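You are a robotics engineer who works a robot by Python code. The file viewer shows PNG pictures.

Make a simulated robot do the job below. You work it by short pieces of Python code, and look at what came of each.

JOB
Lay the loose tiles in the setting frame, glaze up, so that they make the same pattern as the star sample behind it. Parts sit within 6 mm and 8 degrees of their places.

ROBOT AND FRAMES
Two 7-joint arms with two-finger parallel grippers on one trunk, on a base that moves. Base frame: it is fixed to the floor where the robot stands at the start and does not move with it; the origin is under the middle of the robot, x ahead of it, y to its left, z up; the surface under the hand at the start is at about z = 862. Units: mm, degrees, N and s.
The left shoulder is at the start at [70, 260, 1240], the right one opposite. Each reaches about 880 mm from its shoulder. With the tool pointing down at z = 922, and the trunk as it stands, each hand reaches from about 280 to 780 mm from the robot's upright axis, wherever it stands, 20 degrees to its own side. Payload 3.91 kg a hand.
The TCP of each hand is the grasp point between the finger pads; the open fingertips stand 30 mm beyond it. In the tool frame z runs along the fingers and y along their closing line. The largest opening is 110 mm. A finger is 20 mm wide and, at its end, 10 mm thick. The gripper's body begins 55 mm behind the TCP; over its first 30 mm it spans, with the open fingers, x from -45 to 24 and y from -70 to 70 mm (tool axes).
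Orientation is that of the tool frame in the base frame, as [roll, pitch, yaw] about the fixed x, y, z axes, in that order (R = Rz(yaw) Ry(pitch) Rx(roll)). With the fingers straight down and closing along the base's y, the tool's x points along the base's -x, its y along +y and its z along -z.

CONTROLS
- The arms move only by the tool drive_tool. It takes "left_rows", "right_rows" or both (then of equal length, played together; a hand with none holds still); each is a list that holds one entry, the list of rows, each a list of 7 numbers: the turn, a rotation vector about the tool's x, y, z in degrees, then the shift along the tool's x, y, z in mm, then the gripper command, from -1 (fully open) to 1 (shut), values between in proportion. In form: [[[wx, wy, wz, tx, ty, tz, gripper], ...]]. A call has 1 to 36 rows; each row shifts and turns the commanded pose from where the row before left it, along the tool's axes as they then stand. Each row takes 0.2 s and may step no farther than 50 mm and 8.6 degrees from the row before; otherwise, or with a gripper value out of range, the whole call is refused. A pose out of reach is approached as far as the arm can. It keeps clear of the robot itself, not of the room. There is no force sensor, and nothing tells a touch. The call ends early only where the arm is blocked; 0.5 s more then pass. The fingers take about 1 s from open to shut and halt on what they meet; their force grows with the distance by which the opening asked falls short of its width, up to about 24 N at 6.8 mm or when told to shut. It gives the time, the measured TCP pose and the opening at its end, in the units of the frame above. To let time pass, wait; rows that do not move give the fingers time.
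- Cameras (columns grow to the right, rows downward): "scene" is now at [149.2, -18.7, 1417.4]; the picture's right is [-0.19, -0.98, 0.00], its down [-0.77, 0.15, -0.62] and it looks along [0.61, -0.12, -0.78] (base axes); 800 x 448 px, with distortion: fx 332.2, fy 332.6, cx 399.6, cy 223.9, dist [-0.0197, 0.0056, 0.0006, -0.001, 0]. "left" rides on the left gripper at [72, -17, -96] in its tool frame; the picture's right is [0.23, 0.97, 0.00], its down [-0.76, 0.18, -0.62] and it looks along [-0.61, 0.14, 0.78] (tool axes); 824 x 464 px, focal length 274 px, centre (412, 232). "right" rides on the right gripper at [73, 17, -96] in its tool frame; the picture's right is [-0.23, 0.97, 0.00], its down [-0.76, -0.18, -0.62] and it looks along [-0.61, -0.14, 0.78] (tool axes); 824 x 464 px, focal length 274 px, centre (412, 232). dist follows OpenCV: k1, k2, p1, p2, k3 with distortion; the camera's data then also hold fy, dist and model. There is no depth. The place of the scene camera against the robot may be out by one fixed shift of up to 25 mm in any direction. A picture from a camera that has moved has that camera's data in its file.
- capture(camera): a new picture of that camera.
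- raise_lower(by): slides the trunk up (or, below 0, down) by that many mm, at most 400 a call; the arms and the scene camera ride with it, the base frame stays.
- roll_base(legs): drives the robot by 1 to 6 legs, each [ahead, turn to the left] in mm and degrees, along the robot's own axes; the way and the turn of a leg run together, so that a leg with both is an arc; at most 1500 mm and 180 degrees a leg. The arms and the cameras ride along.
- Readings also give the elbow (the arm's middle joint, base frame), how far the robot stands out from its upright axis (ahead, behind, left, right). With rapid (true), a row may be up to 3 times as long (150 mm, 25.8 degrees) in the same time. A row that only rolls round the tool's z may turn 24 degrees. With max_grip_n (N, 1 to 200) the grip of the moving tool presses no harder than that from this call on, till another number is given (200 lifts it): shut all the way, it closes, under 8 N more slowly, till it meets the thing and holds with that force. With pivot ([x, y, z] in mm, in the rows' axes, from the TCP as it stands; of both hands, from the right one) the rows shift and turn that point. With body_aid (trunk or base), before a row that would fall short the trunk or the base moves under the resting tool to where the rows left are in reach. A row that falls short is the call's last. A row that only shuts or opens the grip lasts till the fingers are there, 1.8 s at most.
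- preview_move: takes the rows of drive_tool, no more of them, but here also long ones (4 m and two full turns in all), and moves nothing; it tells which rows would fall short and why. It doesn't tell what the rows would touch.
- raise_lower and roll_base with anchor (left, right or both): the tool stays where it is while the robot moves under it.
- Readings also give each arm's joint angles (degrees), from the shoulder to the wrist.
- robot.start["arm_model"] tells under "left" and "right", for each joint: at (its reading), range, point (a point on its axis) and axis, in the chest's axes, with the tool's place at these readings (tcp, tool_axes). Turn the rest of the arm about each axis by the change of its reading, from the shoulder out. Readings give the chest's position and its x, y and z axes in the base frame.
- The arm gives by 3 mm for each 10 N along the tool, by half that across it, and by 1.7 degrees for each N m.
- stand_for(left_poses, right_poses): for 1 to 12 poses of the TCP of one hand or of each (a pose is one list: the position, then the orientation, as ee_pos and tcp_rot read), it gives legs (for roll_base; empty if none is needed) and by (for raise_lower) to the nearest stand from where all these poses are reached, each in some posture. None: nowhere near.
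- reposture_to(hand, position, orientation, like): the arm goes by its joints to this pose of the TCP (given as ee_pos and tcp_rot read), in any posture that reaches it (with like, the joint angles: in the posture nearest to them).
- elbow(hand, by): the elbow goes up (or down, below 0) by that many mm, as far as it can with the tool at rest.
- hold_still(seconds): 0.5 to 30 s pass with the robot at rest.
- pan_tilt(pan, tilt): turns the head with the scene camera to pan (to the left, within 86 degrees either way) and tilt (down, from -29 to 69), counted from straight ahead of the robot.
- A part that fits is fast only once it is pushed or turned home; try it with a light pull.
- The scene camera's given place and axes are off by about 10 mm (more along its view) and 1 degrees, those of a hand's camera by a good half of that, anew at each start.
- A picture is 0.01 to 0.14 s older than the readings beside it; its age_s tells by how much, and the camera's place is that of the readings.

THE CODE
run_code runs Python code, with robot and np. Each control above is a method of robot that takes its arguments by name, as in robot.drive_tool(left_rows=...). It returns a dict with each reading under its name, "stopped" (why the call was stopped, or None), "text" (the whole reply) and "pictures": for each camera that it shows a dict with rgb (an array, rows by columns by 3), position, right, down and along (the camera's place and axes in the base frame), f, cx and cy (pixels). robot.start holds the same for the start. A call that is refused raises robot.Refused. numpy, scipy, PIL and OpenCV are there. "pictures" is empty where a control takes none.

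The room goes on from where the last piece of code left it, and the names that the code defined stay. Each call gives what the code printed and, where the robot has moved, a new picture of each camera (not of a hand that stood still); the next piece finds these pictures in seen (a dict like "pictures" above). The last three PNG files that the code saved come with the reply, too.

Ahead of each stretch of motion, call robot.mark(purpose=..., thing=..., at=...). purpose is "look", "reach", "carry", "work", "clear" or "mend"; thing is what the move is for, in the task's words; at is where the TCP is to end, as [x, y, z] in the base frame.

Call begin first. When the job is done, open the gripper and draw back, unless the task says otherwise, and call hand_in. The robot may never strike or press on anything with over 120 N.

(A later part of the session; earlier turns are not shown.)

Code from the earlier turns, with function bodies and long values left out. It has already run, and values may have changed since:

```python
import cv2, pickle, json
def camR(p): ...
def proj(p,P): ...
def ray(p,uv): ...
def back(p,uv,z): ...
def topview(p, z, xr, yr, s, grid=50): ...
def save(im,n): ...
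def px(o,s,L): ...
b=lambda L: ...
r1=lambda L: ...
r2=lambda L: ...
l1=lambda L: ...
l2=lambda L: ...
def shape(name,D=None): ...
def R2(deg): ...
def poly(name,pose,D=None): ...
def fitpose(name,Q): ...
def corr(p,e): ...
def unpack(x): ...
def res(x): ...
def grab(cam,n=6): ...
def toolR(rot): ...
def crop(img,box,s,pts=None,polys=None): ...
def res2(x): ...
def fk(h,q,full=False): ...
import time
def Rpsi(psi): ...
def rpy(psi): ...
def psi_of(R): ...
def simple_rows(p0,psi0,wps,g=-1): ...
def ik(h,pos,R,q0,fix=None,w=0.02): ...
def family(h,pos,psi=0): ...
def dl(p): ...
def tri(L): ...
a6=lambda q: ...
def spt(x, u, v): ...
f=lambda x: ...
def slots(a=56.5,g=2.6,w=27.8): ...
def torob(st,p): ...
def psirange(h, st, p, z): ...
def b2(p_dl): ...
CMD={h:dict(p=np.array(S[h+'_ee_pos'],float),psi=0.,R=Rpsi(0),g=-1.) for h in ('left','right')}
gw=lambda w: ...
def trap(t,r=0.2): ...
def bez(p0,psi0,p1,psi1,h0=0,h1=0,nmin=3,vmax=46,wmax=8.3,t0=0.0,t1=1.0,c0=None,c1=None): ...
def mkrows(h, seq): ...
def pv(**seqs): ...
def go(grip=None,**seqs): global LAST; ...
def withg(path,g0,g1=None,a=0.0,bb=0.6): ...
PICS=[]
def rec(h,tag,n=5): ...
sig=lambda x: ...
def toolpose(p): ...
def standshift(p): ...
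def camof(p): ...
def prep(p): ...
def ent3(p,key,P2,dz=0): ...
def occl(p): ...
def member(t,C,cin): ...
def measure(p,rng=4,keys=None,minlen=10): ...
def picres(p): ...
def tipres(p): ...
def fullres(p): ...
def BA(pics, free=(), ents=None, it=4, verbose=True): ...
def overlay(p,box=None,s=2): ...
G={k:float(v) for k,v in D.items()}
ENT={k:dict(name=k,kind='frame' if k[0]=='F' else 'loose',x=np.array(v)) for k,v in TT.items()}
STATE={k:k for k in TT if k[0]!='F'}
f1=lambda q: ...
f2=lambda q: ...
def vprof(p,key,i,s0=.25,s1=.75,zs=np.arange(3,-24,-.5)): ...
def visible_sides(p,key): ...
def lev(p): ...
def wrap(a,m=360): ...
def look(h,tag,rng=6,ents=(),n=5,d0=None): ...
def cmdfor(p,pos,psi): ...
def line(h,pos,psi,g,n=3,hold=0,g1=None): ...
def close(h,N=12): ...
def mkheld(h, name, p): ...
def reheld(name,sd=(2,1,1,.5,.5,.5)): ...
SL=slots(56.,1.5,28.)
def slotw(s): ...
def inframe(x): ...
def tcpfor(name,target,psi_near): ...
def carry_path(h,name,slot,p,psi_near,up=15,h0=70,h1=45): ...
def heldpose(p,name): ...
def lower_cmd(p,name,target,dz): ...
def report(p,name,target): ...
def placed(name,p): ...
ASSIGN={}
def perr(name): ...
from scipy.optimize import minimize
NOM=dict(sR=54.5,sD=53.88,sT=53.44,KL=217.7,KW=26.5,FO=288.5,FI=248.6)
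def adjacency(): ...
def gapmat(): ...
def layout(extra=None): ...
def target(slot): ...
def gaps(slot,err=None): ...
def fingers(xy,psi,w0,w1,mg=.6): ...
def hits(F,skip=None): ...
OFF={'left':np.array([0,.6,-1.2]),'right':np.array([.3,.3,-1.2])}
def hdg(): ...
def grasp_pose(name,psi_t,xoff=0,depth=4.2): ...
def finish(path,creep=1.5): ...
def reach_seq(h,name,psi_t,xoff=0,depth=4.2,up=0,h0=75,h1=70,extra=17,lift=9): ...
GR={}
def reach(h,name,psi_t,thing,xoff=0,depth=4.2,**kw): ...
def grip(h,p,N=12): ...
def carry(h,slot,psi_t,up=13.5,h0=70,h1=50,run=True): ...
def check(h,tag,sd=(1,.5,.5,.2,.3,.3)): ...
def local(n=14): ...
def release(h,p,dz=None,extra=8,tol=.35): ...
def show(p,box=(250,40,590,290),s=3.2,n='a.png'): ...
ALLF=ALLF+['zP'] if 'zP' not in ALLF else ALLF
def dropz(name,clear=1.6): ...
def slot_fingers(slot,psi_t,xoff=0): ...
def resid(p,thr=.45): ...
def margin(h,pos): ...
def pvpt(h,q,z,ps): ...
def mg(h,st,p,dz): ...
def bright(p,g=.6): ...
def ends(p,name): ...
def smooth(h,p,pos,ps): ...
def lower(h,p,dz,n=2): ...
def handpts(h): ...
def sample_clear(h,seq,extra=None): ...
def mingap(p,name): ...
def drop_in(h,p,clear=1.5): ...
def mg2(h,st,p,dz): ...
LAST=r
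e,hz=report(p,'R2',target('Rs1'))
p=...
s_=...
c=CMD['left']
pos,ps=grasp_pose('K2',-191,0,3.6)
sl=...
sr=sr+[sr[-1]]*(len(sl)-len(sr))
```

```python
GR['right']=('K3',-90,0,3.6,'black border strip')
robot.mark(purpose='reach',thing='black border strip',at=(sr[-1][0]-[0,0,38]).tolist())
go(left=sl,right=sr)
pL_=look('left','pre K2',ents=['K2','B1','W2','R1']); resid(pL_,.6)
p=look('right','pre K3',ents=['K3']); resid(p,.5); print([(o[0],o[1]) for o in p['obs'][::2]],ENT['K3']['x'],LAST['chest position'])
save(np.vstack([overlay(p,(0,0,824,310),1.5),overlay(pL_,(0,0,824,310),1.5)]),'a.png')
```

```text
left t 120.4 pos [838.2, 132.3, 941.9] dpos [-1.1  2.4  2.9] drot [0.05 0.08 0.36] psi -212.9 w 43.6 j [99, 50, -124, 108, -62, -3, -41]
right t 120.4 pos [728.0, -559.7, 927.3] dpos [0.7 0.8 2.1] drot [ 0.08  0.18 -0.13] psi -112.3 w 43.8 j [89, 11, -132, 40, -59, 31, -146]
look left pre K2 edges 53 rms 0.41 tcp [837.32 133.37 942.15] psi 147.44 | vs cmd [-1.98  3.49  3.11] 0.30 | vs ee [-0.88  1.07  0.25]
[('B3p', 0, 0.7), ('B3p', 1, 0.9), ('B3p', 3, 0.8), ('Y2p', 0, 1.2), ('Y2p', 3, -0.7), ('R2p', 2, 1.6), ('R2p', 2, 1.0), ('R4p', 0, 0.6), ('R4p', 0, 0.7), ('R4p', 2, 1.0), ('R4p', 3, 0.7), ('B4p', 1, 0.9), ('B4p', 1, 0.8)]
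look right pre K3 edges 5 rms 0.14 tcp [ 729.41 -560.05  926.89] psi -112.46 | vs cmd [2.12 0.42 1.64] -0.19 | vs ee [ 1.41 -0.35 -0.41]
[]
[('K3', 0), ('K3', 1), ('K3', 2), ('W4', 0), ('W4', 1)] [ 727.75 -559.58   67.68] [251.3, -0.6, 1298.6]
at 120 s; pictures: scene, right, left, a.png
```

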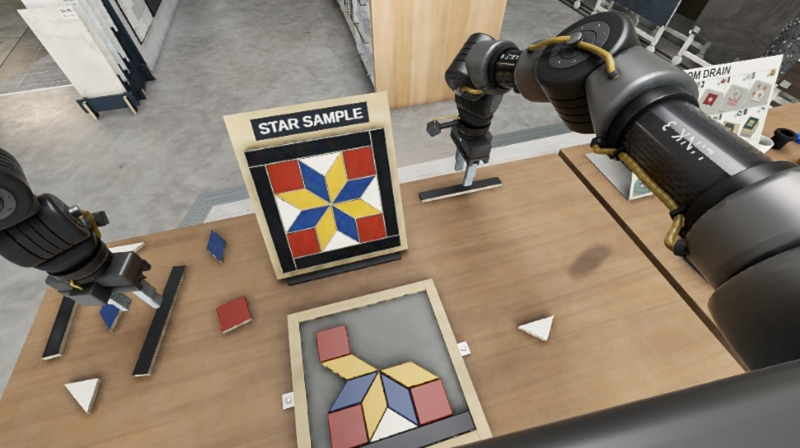

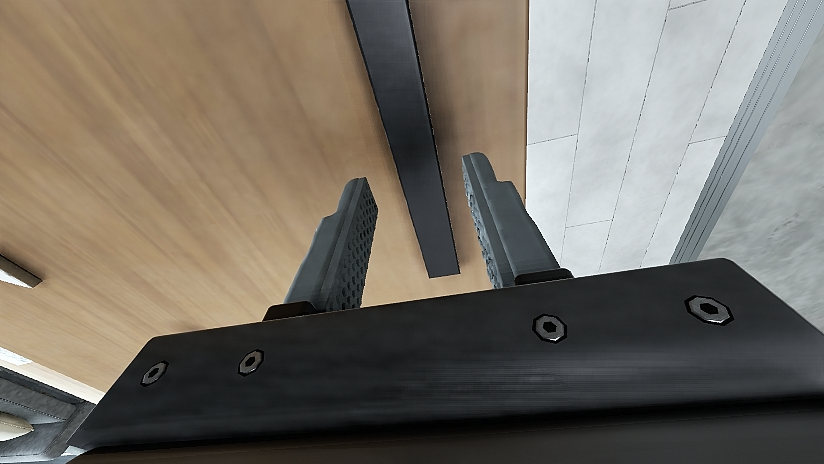

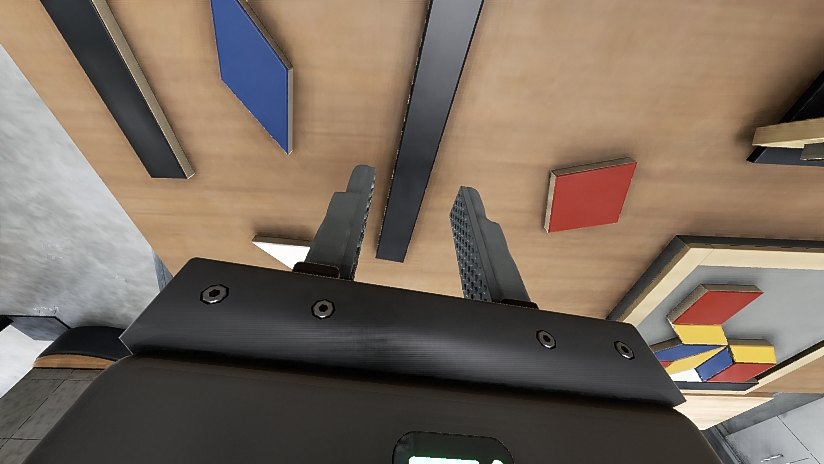

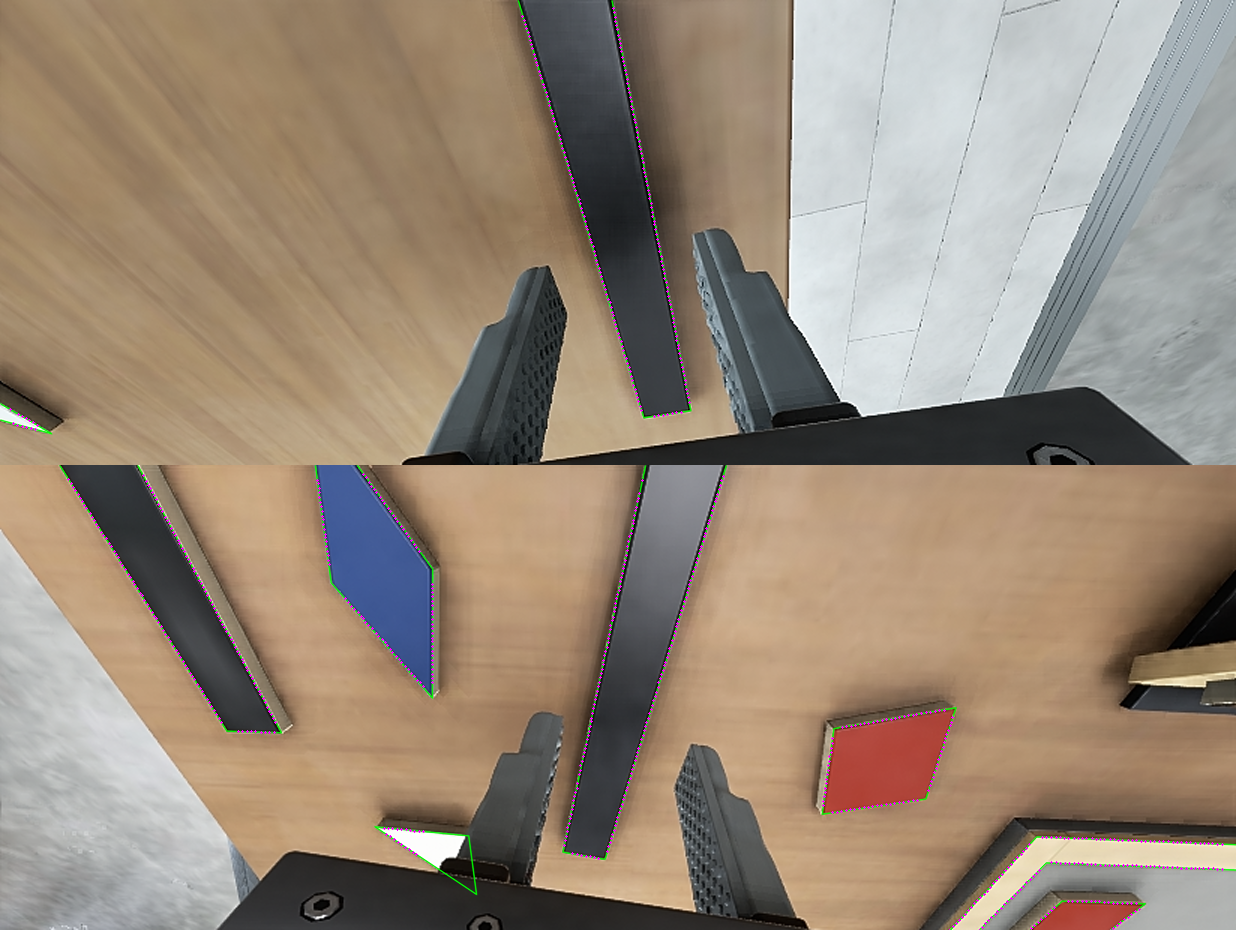

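```python
BA(PICS,ALLF,it=2,verbose=False); ppre=p; print(ENT['K3']['x'],lev(p),lev(p)[0]-p['cmd']['p'])
pos,ps=grasp_pose('K3',-90,0,3.6); pc,sc=cmdfor(p,pos,ps)
go(right=line('right',pc,sc,CMD['right']['g'],4))
p=look('right','at K3'); print([(o[0],o[1]) for o in p['obs'][::2]]); t,pm=lev(p); print(np.r_[R2(-ps)@(pos-t)[:2],pos[2]-t[2],wrap(ps-pm)])
def rect(p,c0,psi,xr,yr,z,s=2.):
    X,Y=np.meshgrid(np.arange(*xr,1/s),np.arange(*yr,1/s),indexing='ij'); Q=np.stack([X,Y],-1)@R2(psi).T+c0[:2]
    uv=proj(camof(p),np.dstack([Q,np.full(X.shape,z)])).astype(np.float32)
    return cv2.remap(p['rgb'],uv[...,0],uv[...,1],cv2.INTER_LINEAR).astype(np.float32).mean(-1)
for q in (ppre,p): q['rgb0']=q['rgb']
A_=rect(ppre,pos,ps,(-50,70),(-190,-60),G['zT']-8.5); B_=rect(p,pos,ps,(-50,70),(-190,-60),G['zT']-8.5)
hp_=lambda a:cv2.GaussianBlur(a,(0,0),1.5)-cv2.GaussianBlur(a,(0,0),10)
save(cv2.resize(np.clip(128+18*np.hstack([hp_(A_),hp_(B_)]),0,255).astype(np.uint8),None,fx=2,fy=2),'a.png')
```

```text
[ 727.92 -560.49   67.69] (array([ 729.73, -560.6 ,  927.12]), np.float64(-112.45323729941738)) [ 2.44 -0.13  1.87]
right t 121.6 pos [727.0, -560.1, 884.8] dpos [1.5 0.3 0.5] drot [ 0.08  0.19 -0.27] psi -112.1 w 43.8 j [84, 9, -135, 34, -55, 32, -146]
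look right at K3 edges 2 rms 0.12 tcp [ 727.53 -561.06  885.41] psi -112.43 | vs cmd [ 2.05 -0.7   1.07] -0.30 | vs ee [ 0.53 -0.96  0.61]
[('K3', 0), ('K3', 2)]
[-0.67  0.15  0.8   0.12]
at 122 s; pictures: scene, right, a.png
```

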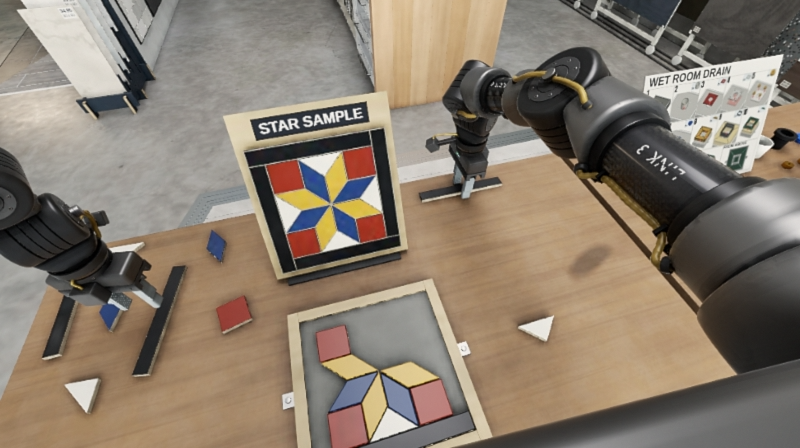

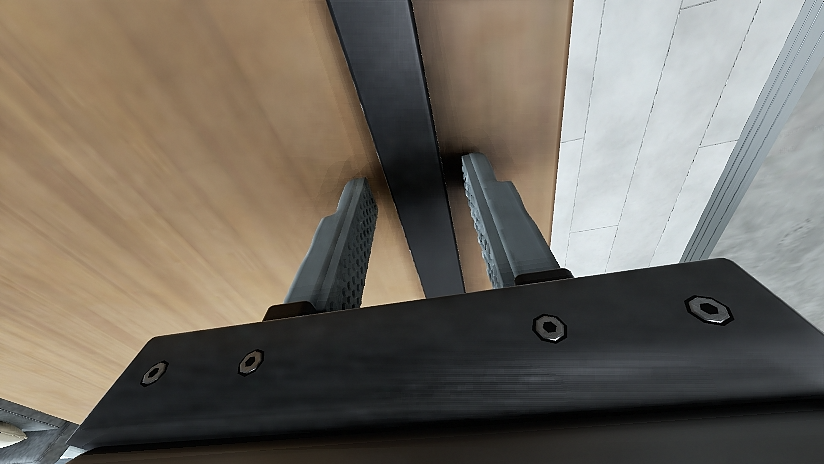

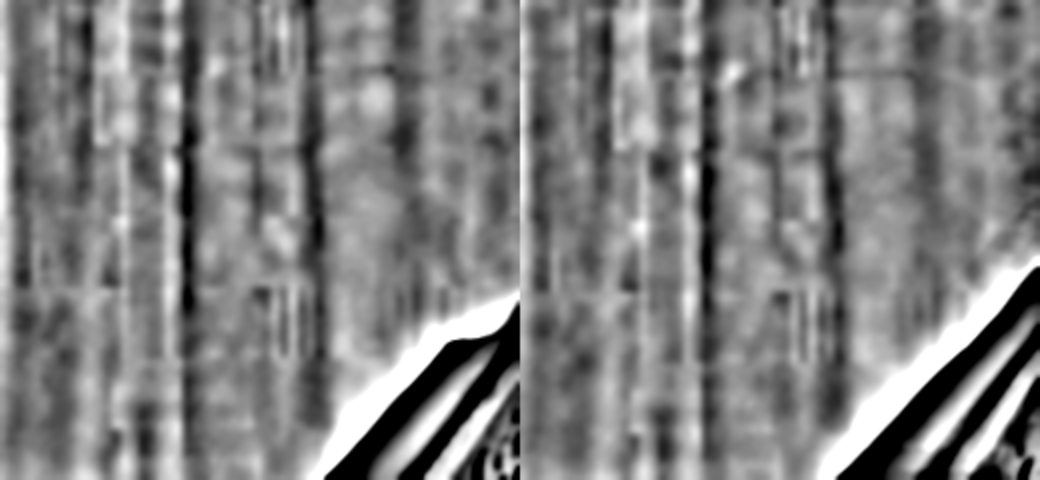

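```python
def texfit(pa,pb,c0,psi,xr=(-48,62),yr=(-200,-62)):
    z=G['zT']-8.5; f=lambda a:cv2.GaussianBlur(a,(0,0),1.3)-cv2.GaussianBlur(a,(0,0),7)
    def msk(p):
        q=dict(p); m=cv2.dilate(occl(p),np.ones((25,25),np.uint8)); m[:4]=1; m[:,:4]=1; m[:,-4:]=1; q['rgb']=np.dstack([(1-m)*255]*3).astype(np.uint8); return rect(q,c0,psi,xr,yr,z)>250
    M=cv2.erode((msk(pa)&msk(pb)).astype(np.uint8),np.ones((21,21),np.uint8),borderValue=0)>0
    A=f(rect(pa,c0,psi,xr,yr,z)); Ax=np.gradient(A,axis=0); d0=pb['d'].copy()
    def r(v):
        pb['d']=d0+np.r_[R2(psi)@v[:2],v[2],0,0,0]; B=f(rect(pb,c0,psi,xr,yr,z)); k=A[M].std()/B[M].std()
        return np.r_[(A-k*B)[M],5*(Ax-k*np.gradient(B,axis=0))[M]]
    xs=np.arange(-3,3.1,.5); cs=[np.mean(r(np.array([x,0,0.]))**2) for x in xs]
    s=minimize(lambda v:np.mean(r(v)**2),[xs[np.argmin(cs)],0,0],method='Powell',options=dict(xtol=.02,ftol=1e-4))
    pb['d']=d0; print('tex',np.round(cs,2),s.x,s.fun); return s.x
v=texfit(ppre,p,pos,ps)
pat=p; p=grip('right',p,18)
v=texfit(ppre,p,pos,ps); print(ENT[STATE['K3']]['x'],lev(p))
```

```text
tex [1.59 1.19 0.82 0.56 0.5  0.65 0.95 1.33 1.7  2.01 2.25 2.41 2.52] [-1.11  0.19 -0.01] 0.46580705
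right t 123.0 pos [726.9, -559.4, 887.2] dpos [1.  0.4 2.1] drot [ 0.08  0.19 -0.39] psi -112.0 w 26.3 j [84, 9, -135, 34, -55, 32, -146]
  held [   0.27    0.01 -179.84  -27.33    0.02    0.07] edges [0, 2] rms 0.09 vs cmd [ 1.51 -0.18  1.99]
tex [1.9  1.57 1.21 0.89 0.7  0.69 0.88 1.2  1.57 1.92 2.21 2.41 2.55] [-0.9   1.06  0.35] 0.47532374
[   0.27    0.01 -179.84  -27.33    0.02    0.07] (array([ 727.38, -559.98,  887.13]), np.float64(-112.41845819126513))
at 123 s; pictures: scene, right
```

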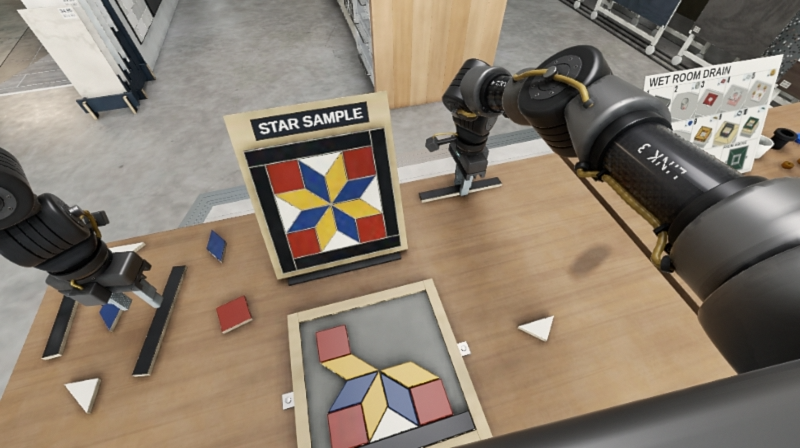

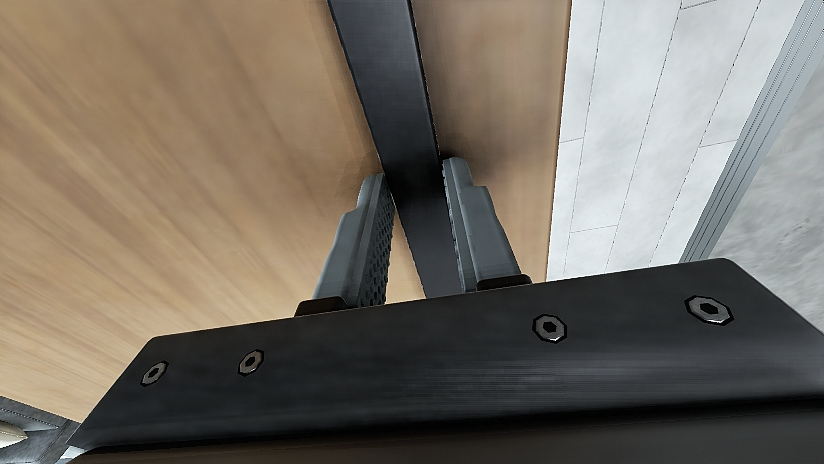

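```python
hx=ENT[STATE['K3']]['x']; p['d']=p['d']+np.r_[R2(ps)@v[:2],v[2],0,0,0]; t,pm=lev(p); print(t,(R2(-pm)@(ENT['K3']['x'][:2]-t[:2])))
c=CMD['right']; pn=c['p']-[0,0,1.4]
robot.mark(purpose='mend',thing='black border strip',at=pn.tolist())
go(grip=18,right=[(c['p'],c['psi'],gw(32)),(pn,c['psi'],gw(32)),(pn,c['psi'],gw(32)),(pn,c['psi'],1.)])
PICS.remove(p) if False else None
key='K3g'; ENT[key]=dict(name='K3',kind='held',hand='right',x=hx.copy(),pri=(hx.copy(),np.array([.02,2,2,1,.3,.3]))); STATE['K3']=key
q=rec('right','held K3',8); prep(q)
v=texfit(ppre,q,pos,ps); q['d']=np.r_[R2(ps)@v[:2],v[2],0,0,0]; q['ee0']=q['ee0']+q['d'][:3]; q['d'][:3]=0; q['sd']=np.array([.1,.1,.15,.08,.08,.08])
t,pm=lev(q); x0=ENT[key]['pri'][0]; x0[0]=(R2(-pm)@(ENT['K3']['x'][:2]-t[:2]))[0]; x0[3]=G['zT']-t[2]; ENT[key]['pri'][1][3]=.15; ENT[key]['x']=x0.copy()
for r_ in (3,2): measure(q,r_); BA([q],ents=[key],it=3,verbose=False)
print(t,ENT[key]['x'],picres(q)*q['_s'],'vs cmd',t-q['cmd']['p'],'vs ee',t-q['ee'])
```

```text
[ 728.71 -559.55  887.48] [ 1.17 -0.37]
right t 124.6 pos [727.0, -560.9, 884.0] dpos [ 1.1 -1.1  0.3] drot [ 0.13  0.06 -0.19] psi -112.0 w 26.3 j [84, 9, -136, 34, -55, 33, -146]
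tex [2.2  1.86 1.52 1.26 1.14 1.21 1.44 1.77 2.11 2.4  2.63 2.78 2.89] [-1.49  0.2   1.  ] 0.44068763
[ 728.22 -559.95  885.72] [   0.62   -0.04 -179.81  -25.9     0.01    0.16] [ 0.05 -0.03 -0.06  0.09] vs cmd [ 2.35 -0.15  1.99] vs ee [1.22 0.95 1.72]
at 125 s; pictures: scene
```

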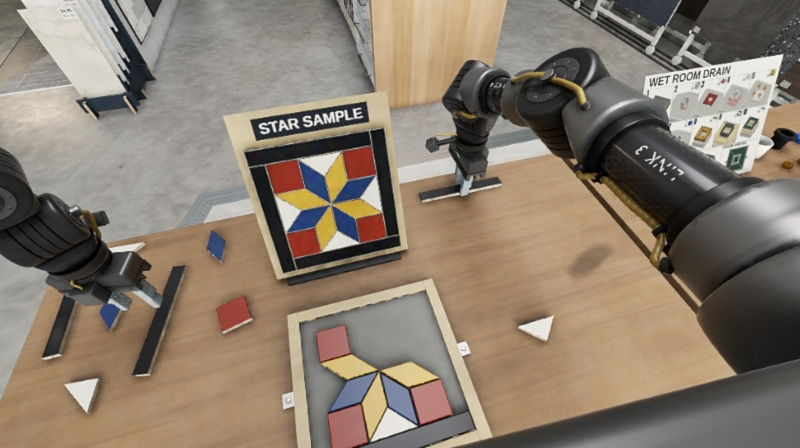

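```python
OFF['right']=np.array([1.2,-.3,1.6])
p=carry('right','Ks6',-180,up=14,h0=70,h1=55,bow=(-50,-10),t0=.22); resid(p,.7); ends(p,'K3'); save(overlay(bright(p,.75),(0,0,700,330),2.0),'a.png')
```

```text
sample clearance 10.2
Traceback (most recent call last):
  File "code70", line 3, in <module>
    p=carry('right','Ks6',-180,up=14,h0=70,h1=55,bow=(-50,-10),t0=.22); resid(p,.7); ends(p,'K3'); save(overlay(bright(p,.75),(0,0,700,330),2.0),'a.png')
RuntimeError: every row is in reach
at 125 s; pictures: scene
```

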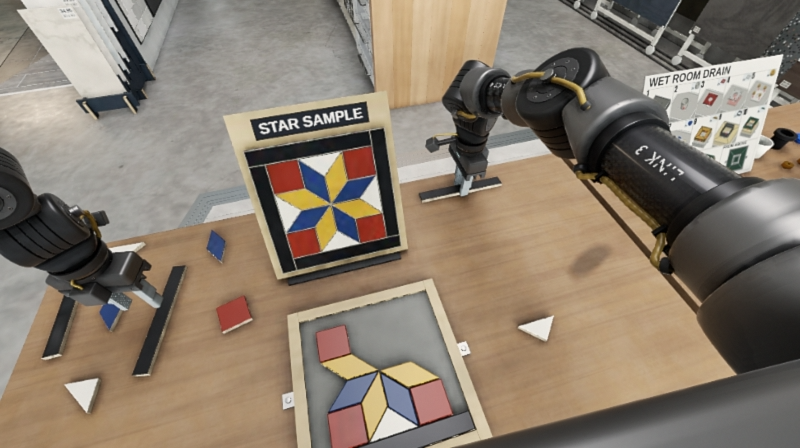

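```python
s_=open('act.py').read()
s_=s_.replace("bow=(0,0),t0=None):","bow=(0,0),t0=None,lift=0,dry=False):").replace("s=withg(finish(bez(c['p'],c['psi'],np.r_[xy,z+up]","s=([(c['p']+[0,0,lift],c['psi'],1.)] if lift else [])+withg(finish(bez(c['p']+[0,0,lift],c['psi'],np.r_[xy,z+up]").replace("c0=c['p']+np.r_[b2(bow),h0])","c0=c['p']+np.r_[b2(bow),h0+lift])")
s_=s_.replace("    if 'every' not in t or cl<15: raise RuntimeError(t)\n    robot.mark(purpose='carry'","    if dry: return len(s),t\n    if 'every' not in t or cl<15: raise RuntimeError(t)\n    robot.mark(purpose='carry'")
open('act.py','w').write(s_); exec(s_)
for bw in ((-200,-10),(-260,-20),(-300,-20)):
    print(carry('right','Ks6',-180,up=14,h0=60,h1=55,bow=bw,t0=.25,lift=8,dry=True))
```

```text
sample clearance 37.9
(22, 'every row is in reach')
  sample clearance 54.1
(22, 'every row is in reach')
  sample clearance 58.9
(22, 'every row is in reach')
at 125 s; pictures: scene
```

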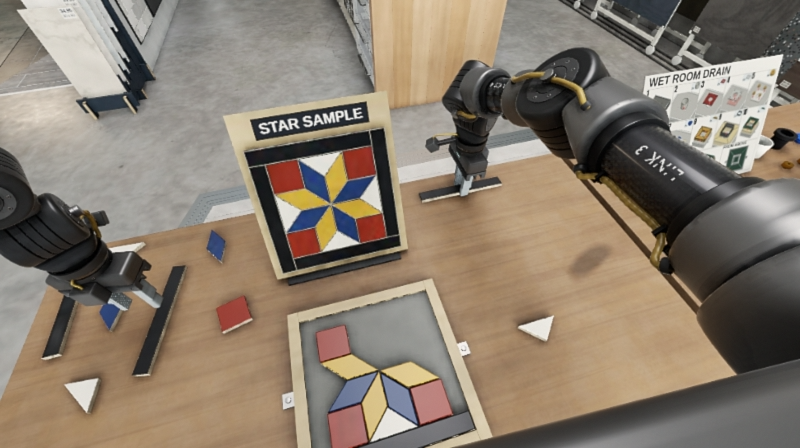

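```python
p=carry('right','Ks6',-180,up=14,h0=60,h1=55,bow=(-250,-20),t0=.25,lift=8); resid(p,.7); ends(p,'K3'); save(overlay(bright(p,.75),(0,0,700,330),2.0),'a.png')
```

```text
sample clearance 52.3
right t 129.5 pos [470.2, -248.6, 911.7] dpos [ 2.6 -1.1  1.5] drot [-0.15  0.17 -0.13] psi -202.3 w 26.3 j [85, 10, -118, 133, -71, -23, 26]
look right hover K3 edges 28 rms 0.43 tcp [ 469.98 -246.96  911.7 ] psi 157.69 | vs cmd [2.36 0.53 1.52] -0.04 | vs ee [-0.22  1.64  0.  ]
K3 err in frame [ 0.75  1.41 -0.08] height above seat 13.91 in hand [   0.62   -0.04 -179.81  -25.9     0.01    0.16]
  target shift [-0.23 -0.91  0.14] gaps {'Rs5*': [-0.9, -0.9], 'Rs7': [1.6, 1.5], 'Ks0': [1.2, 1.2], 'Ks4*': [2.4, 2.5], 'Ws6': [1.4, 1.3], 'FI*': [1.8, 2.1, 0.9, 0.9]} held edges []
  fingers over [] tips above glaze edge 9.8
[('Y2p', 2, 1.2), ('R3p', 2, 1.1), ('R3p', 2, 1.0), ('B4p', 0, 1.2), ('B4p', 0, 0.9)]
  corner heights above seat [14.  13.7 13.8 14.1]
at 130 s; pictures: scene, right, a.png
```

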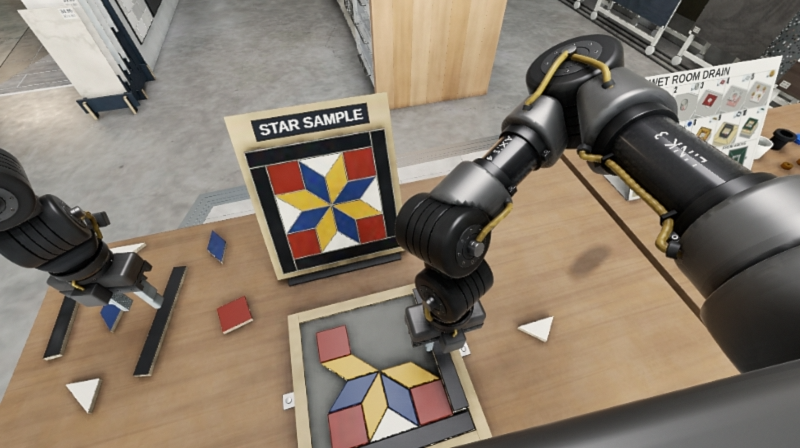

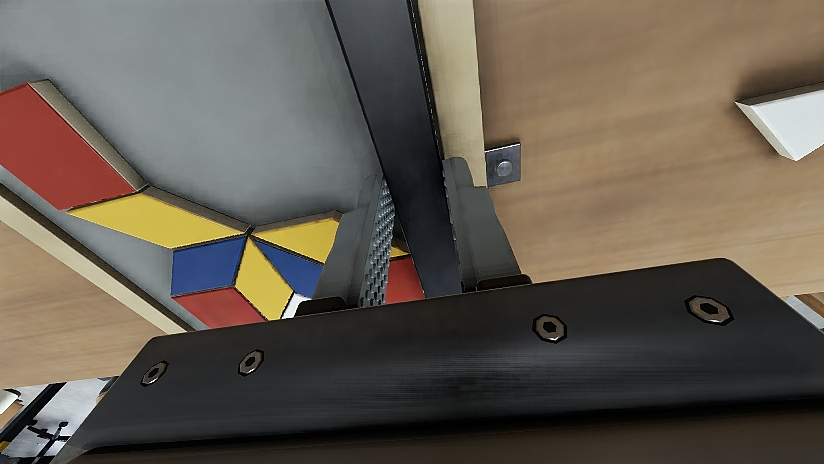

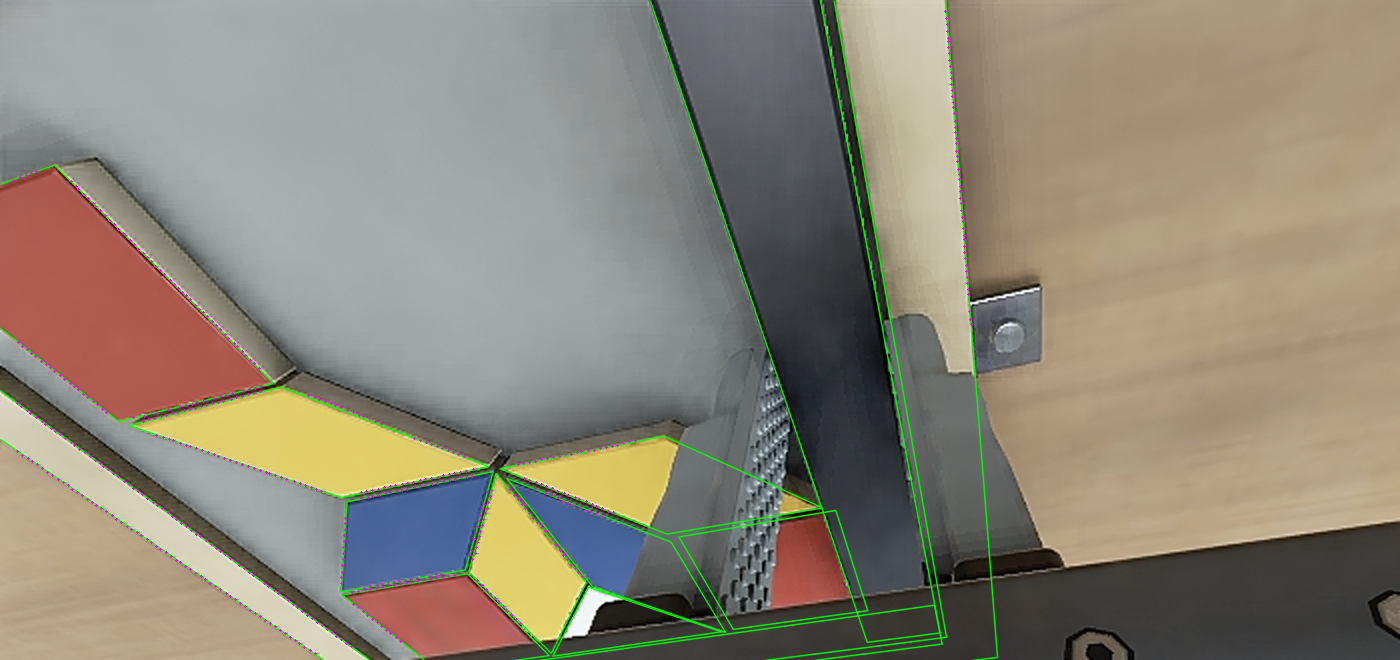

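```python
s_=open('act.py').read()
s_=s_.replace("if ENT[o[0]]['kind'] in ('held','placed')})","if ENT[o[0]]['kind']=='held' or (ENT[o[0]]['kind']=='placed' and PICS[-1]['tag']=='open '+ENT[o[0]]['name'])})")
open('act.py','w').write(s_); exec(s_)
t0=time.time(); BA(PICS,ALLF,it=3); print(time.time()-t0,{n:perr(n) for n in ASSIGN if ENT[STATE[n]]['kind']=='placed'})
NOM['FI']=249.0; exec(s_)
tg=target('Ks6'); e,hz=report(p,'K3',tg); print(tg-SL['Ks6'],'now',gaps('Ks6',e+tg-SL['Ks6']),'at target',gaps('Ks6'))
```

```text
rms px 0.16 n 2670 Mleft=[ 74.89 -18.17 -99.15   0.39   0.13   0.11   0.34]±[0.14 0.1  0.14 0.02 0.02 0.03 0.06] Mright=[ 64.49  14.2  -88.68   0.4    0.66   0.2    0.18]±[0.14 0.09 0.12 0.03 0.02 0.03 0.08] Es=[-3.4  19.01 -7.21  0.6  -0.34 -0.32]±[1.22 1.24 1.1  0.06 0.06 0.04] sR=[54.42]±[0.04] sD=[53.9]±[0.04] sT=[53.61]±[0.04] KL=[217.63]±[0.21] KW=[26.37]±[0.04] FO=[288.69]±[0.15] FI=[249.]±[0.13] zT=[859.81]±[0.15] zF=[868.18]±[0.15] fw=[9.84]±[0.06] fo=[1.4]±[0.07] zP=[871.87]±[0.15]
2.1316890716552734 {'R3': array([-0.34, -0.38,  0.19]), 'Y3': array([ 0.34, -0.09,  0.81]), 'Y2': array([0.67, 0.27, 0.41]), 'B3': array([ 0.06, -0.32,  0.35]), 'K4': array([-0.53,  0.2 ,  0.16]), 'Y4': array([0.84, 0.54, 0.12]), 'R4': array([ 0.06, -1.29,  0.24]), 'B4': array([-1.96, -0.22,  0.17]), 'W3': array([-0.59,  0.86,  0.54]), 'R2': array([0.42, 1.05, 0.08])}
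K3 err in frame [ 0.7   1.19 -0.04] height above seat 13.91 in hand [   0.62   -0.04 -179.81  -25.9     0.01    0.17]
[-0.16 -0.69  0.08] now {'Rs5*': [-0.3, -0.1], 'Rs7': [1.6, 1.6], 'Ks0': [1.2, 1.2], 'Ks4*': [2.3, 2.3], 'Ws6': [1.3, 1.3], 'FI*': [1.9, 2.0, 0.9, 0.9]} at target {'Rs5*': [0.9, 1.1], 'Rs7': [1.9, 1.8], 'Ks0': [1.8, 1.7], 'Ks4*': [1.6, 1.6], 'Ws6': [1.6, 1.5], 'FI*': [0.6, 0.9, 1.6, 1.6]}
at 130 s; pictures: none, as the robot has not moved
```

```python
s_=open('act.py').read()
s_=s_.replace("def lower(h,p,dz,n=2):\n    name=GR[h][0]; pos,ps=smooth(h,p,*lower_cmd(p,name,target(ASSIGN[name]),dz));","def lower(h,p,dz,n=2,bias=(0,0,0)):\n    name=GR[h][0]; pos,ps=smooth(h,p,*lower_cmd(p,name,target(ASSIGN[name])+bias,dz));")
s_=s_.replace("def release(h,p,dz=None,extra=8,tol=.65,ztol=.9):","def release(h,p,dz=None,extra=8,tol=.65,ztol=.9,bias=(0,0,0)):").replace("pos,ps=lower_cmd(p,name,target(slot),hz-G['zP'] if dz is None else dz)","pos,ps=lower_cmd(p,name,target(slot)+bias,hz-G['zP'] if dz is None else dz)")
s_=s_.replace("def local(n=14):\n","def local(n=14):\n    return BA(PICS,it=2,verbose=False)\n")
open('act.py','w').write(s_); exec(s_)
p=lower('right',p,6.8,bias=(0,-.4,0)); ends(p,'K3')
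```

```text
right t 130.4 pos [468.4, -249.7, 904.7] dpos [ 2.  -1.   1.6] drot [-0.15  0.17 -0.17] psi -202.2 w 26.3 j [84, 10, -118, 132, -71, -24, 25]
look right down K3 edges 27 rms 0.59 tcp [ 467.93 -248.24  904.29] psi 157.69 | vs cmd [1.56 0.47 1.22] -0.08 | vs ee [-0.47  1.46 -0.41]
K3 err in frame [-0.73 -0.76 -0.05] height above seat 6.54 in hand [   0.62   -0.04 -179.81  -25.9     0.01    0.17]
  target shift [-0.15 -0.69  0.08] gaps {'Rs5*': [1.6, 1.8], 'Rs7': [2.1, 1.9], 'Ks0': [2.2, 2.2], 'Ks4*': [0.8, 0.9], 'Ws6': [1.8, 1.7], 'FI*': [-0.1, 0.1, 2.3, 2.3]} held edges []
  fingers over [] tips above glaze edge 2.4
  corner heights above seat [6.6 6.4 6.5 6.6]
at 130 s; pictures: scene, right
```

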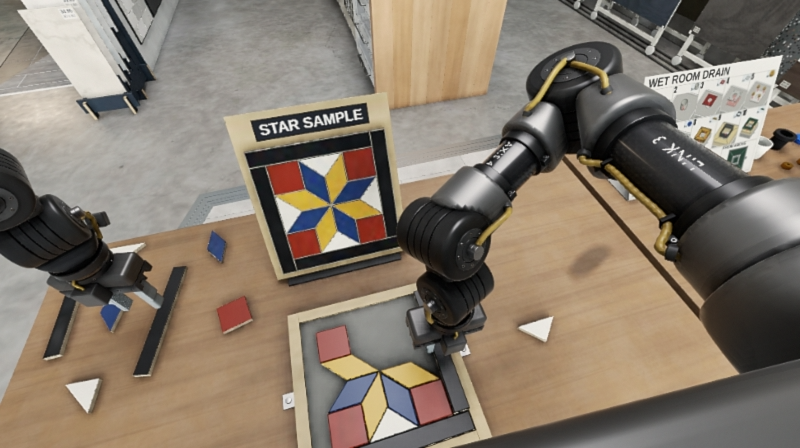

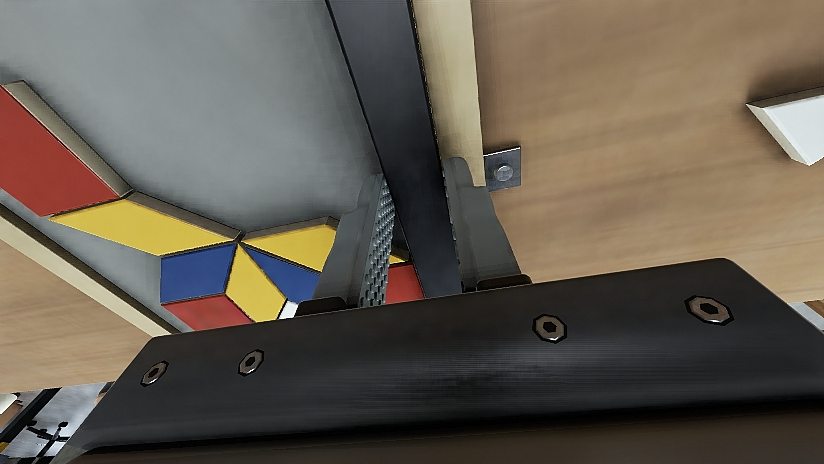

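```python
def lower_rim(h,p,dz,bias):
    name=GR[h][0]; pos,ps=smooth(h,p,*lower_cmd(p,name,target(ASSIGN[name])+bias,dz)); c=CMD[h]; z0=c['p'][2]
    go(**{h:[(np.r_[pos[:2],z],ps,1.) for z in (z0-.2,z0-.9,pos[2]+1.2,pos[2])]}); return check(h,'down')
p=lower_rim('right',p,1.5,(-.2,.5,0)); ends(p,'K3'); save(overlay(bright(p),(320,0,500,305),3.6),'a.png')
```

```text
right t 131.5 pos [470.3, -246.7, 900.8] dpos [3.2 1.1 2.9] drot [-0.15  0.17 -0.21] psi -202.2 w 26.3 j [83, 10, -118, 131, -71, -24, 25]
look right down K3 edges 27 rms 0.59 tcp [ 468.93 -246.14  899.88] psi 157.72 | vs cmd [1.83 1.62 1.93] -0.09 | vs ee [-1.37  0.56 -0.92]
K3 err in frame [-0.59  1.58 -0.02] height above seat 2.12 in hand [   0.62   -0.04 -179.81  -25.9     0.01    0.17]
  target shift [-0.15 -0.69  0.08] gaps {'Rs5*': [-0.7, -0.5], 'Rs7': [1.5, 1.5], 'Ks0': [1.0, 1.0], 'Ks4*': [1.0, 1.0], 'Ws6': [1.2, 1.3], 'FI*': [2.2, 2.5, 2.2, 2.2]} held edges []
  fingers over [] tips above glaze edge -2.0
  corner heights above seat [2.2 2.  2.  2.2]
at 132 s; pictures: scene, right, a.png
```

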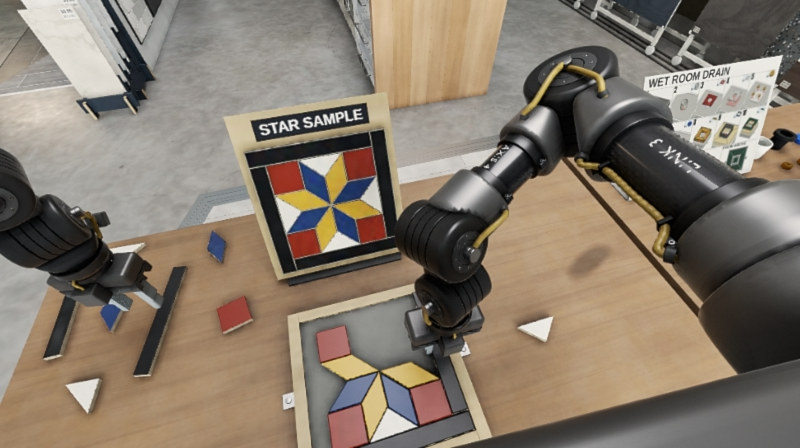

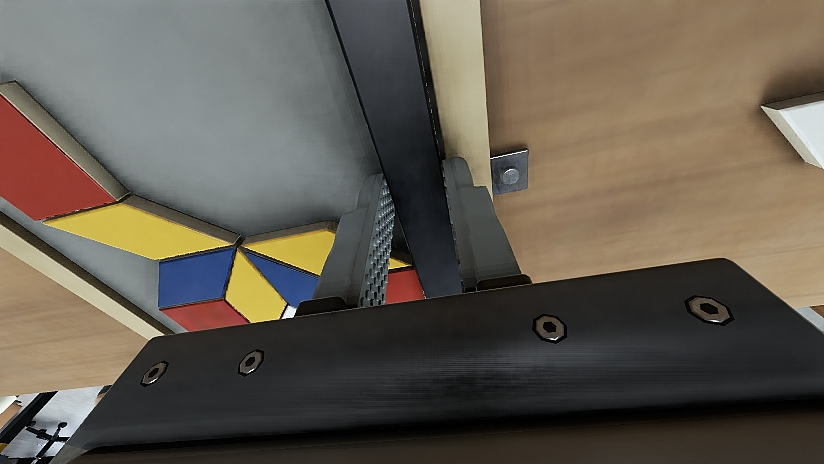

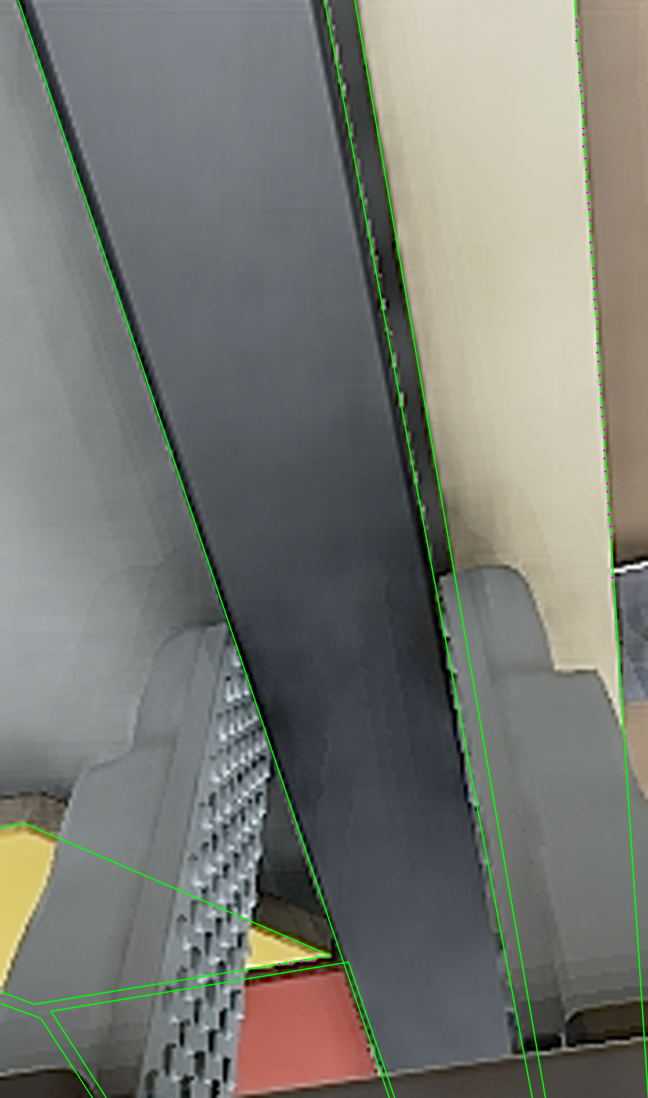

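```python
def moved(name,pics,dxy=(0,0),sd=(1,1,1)):
    k=STATE[name]; k2=k+'m'; x=ENT[k]['x']+np.r_[b2(dxy),0]; ENT[k2]=dict(name=name,kind='placed',x=x.copy(),pri=(x.copy(),np.array(sd,float))); STATE[name]=k2
    for q in pics: q['state'][name]=k2; measure(q,2)
moved('R4',[p],(0,.7),(.5,.4,.5))
p=release('right',p,0.9,bias=(0,-.2,0)); resid(p,.7); print(perr('R4')); save(overlay(bright(p),(220,0,520,305),3.2),'a.png')
```

```text
right t 132.6 pos [470.9, -248.0, 899.9] dpos [3.9 0.9 2.9] drot [-0.11  0.26 -0.15] psi -202.3 w 33.9 j [83, 10, -119, 131, -71, -24, 24]
look right open K3 edges 30 rms 0.56 tcp [ 469.43 -247.39  899.24] psi 157.70 | vs cmd [2.4  1.49 2.2 ] -0.05 | vs ee [-1.47  0.61 -0.66]
  PLACED K3 Ks6 [0.21 0.47 0.02] gaps {'Rs5*': [0.2, 0.6], 'Rs7': [1.6, 1.6], 'Ks0': [1.2, 1.2], 'Ks4*': [1.9, 2.0], 'Ws6': [1.3, 1.3], 'FI*': [1.9, 2.0, 1.2, 1.2]} edges [0] own rms 0.11
[('Y2p', 2, 1.2), ('Y3p', 3, 1.1), ('R3p', 2, 0.7), ('R4pm', 3, 1.0), ('R4pm', 3, 1.1), ('B4p', 0, 0.9)]
[ 1.1  -0.67  0.51]
at 133 s; pictures: scene, right, a.png
```

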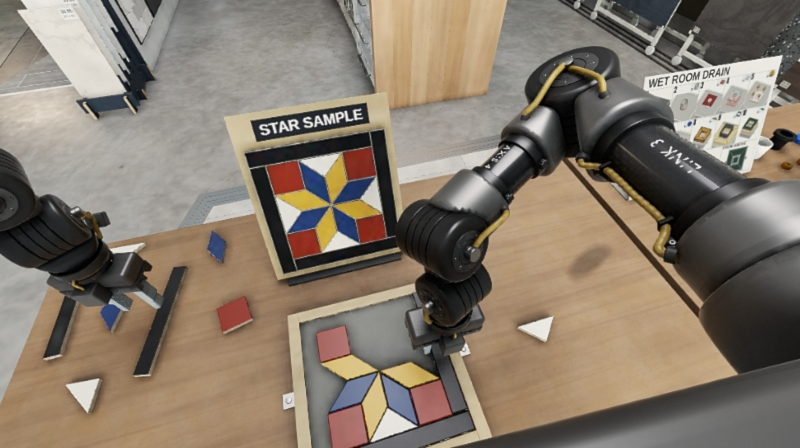

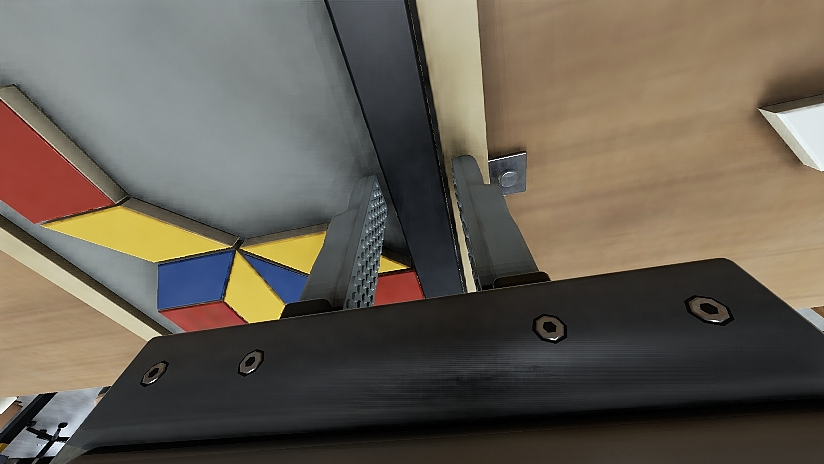

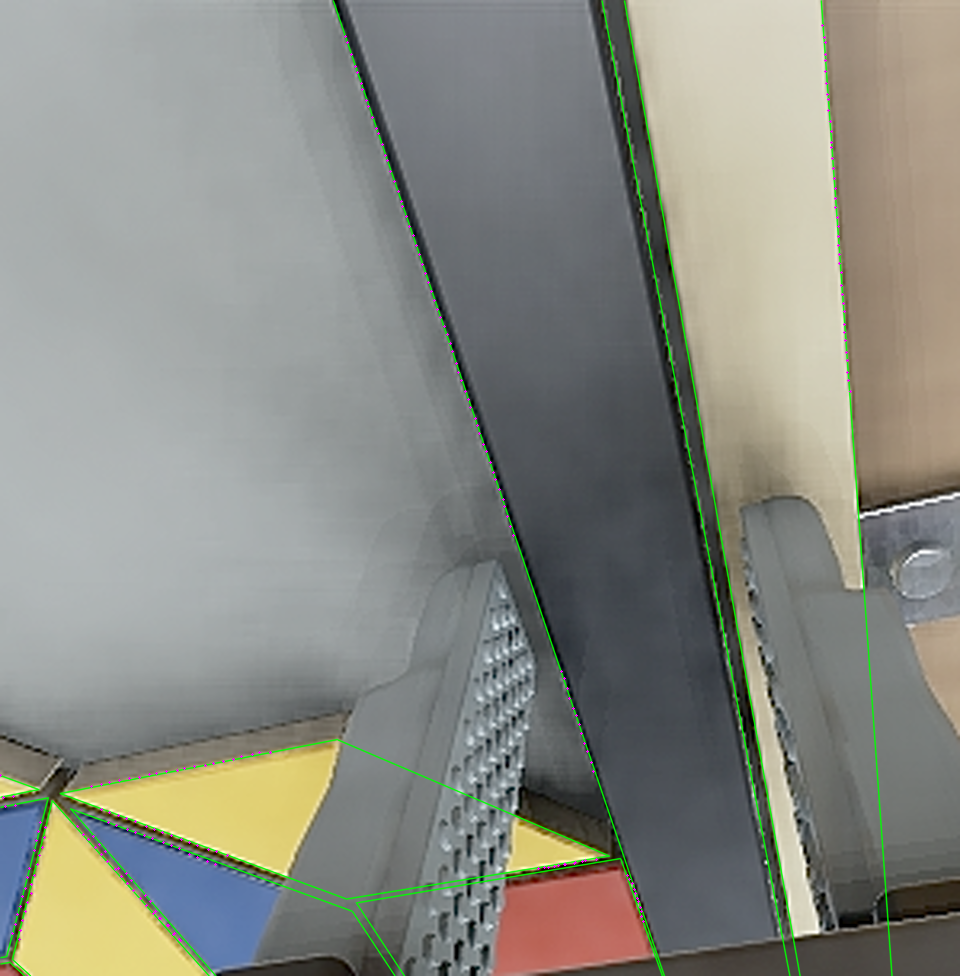

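```python
c=CMD['right']; pn=c['p']+np.r_[b2((0,-5.3)),0]
robot.mark(purpose='work',thing='black border strip',at=pn.tolist())
go(right=[(c['p']+(pn-c['p'])*.7,c['psi'],c['g']),(pn,c['psi'],c['g'])])
moved('K3',[],(0,-1.5),(.25,.8,.2))
p=look('right','pushed K3',ents=[STATE['K3']],rng=3); local(); print(perr('K3'),gaps('Ks6')); resid(p,.7)
OFF['right']=np.array([2.,1.,1.7])
s=reach_seq('right','W4',-90,0,4.0,h0=55,h1=55); print(pv(right=s))
```

```text
right t 133.4 pos [467.5, -252.9, 899.6] dpos [2.5 0.9 2.6] drot [-0.02  0.22 -0.15] psi -202.3 w 34.5 j [83, 11, -119, 132, -71, -24, 24]
look right pushed K3 edges 29 rms 0.41 tcp [ 467.29 -252.37  899.15] psi 157.70 | vs cmd [2.25 1.41 2.11] -0.05 | vs ee [-0.21  0.53 -0.45]
[ 0.41 -1.59 -0.05] {'Rs5*': [2.1, 2.7], 'Rs7': [2.1, 2.0], 'Ks0': [2.3, 2.4], 'Ks4*': [2.1, 2.2], 'Ws6': [1.8, 1.7], 'FI*': [-0.0, -0.2, 1.0, 1.0]}
[('Y2p', 2, 1.1), ('Y3p', 3, 0.8), ('R3p', 2, 0.8), ('R4pm', 3, 0.7), ('R4pm', 3, 0.8), ('B4p', 0, 1.2), ('B4p', 0, 1.0)]
W4 grasp at [ 371.26 -421.    885.81] psi -111.9 finger hits []
every row is in reach
at 133 s; pictures: scene, right
```

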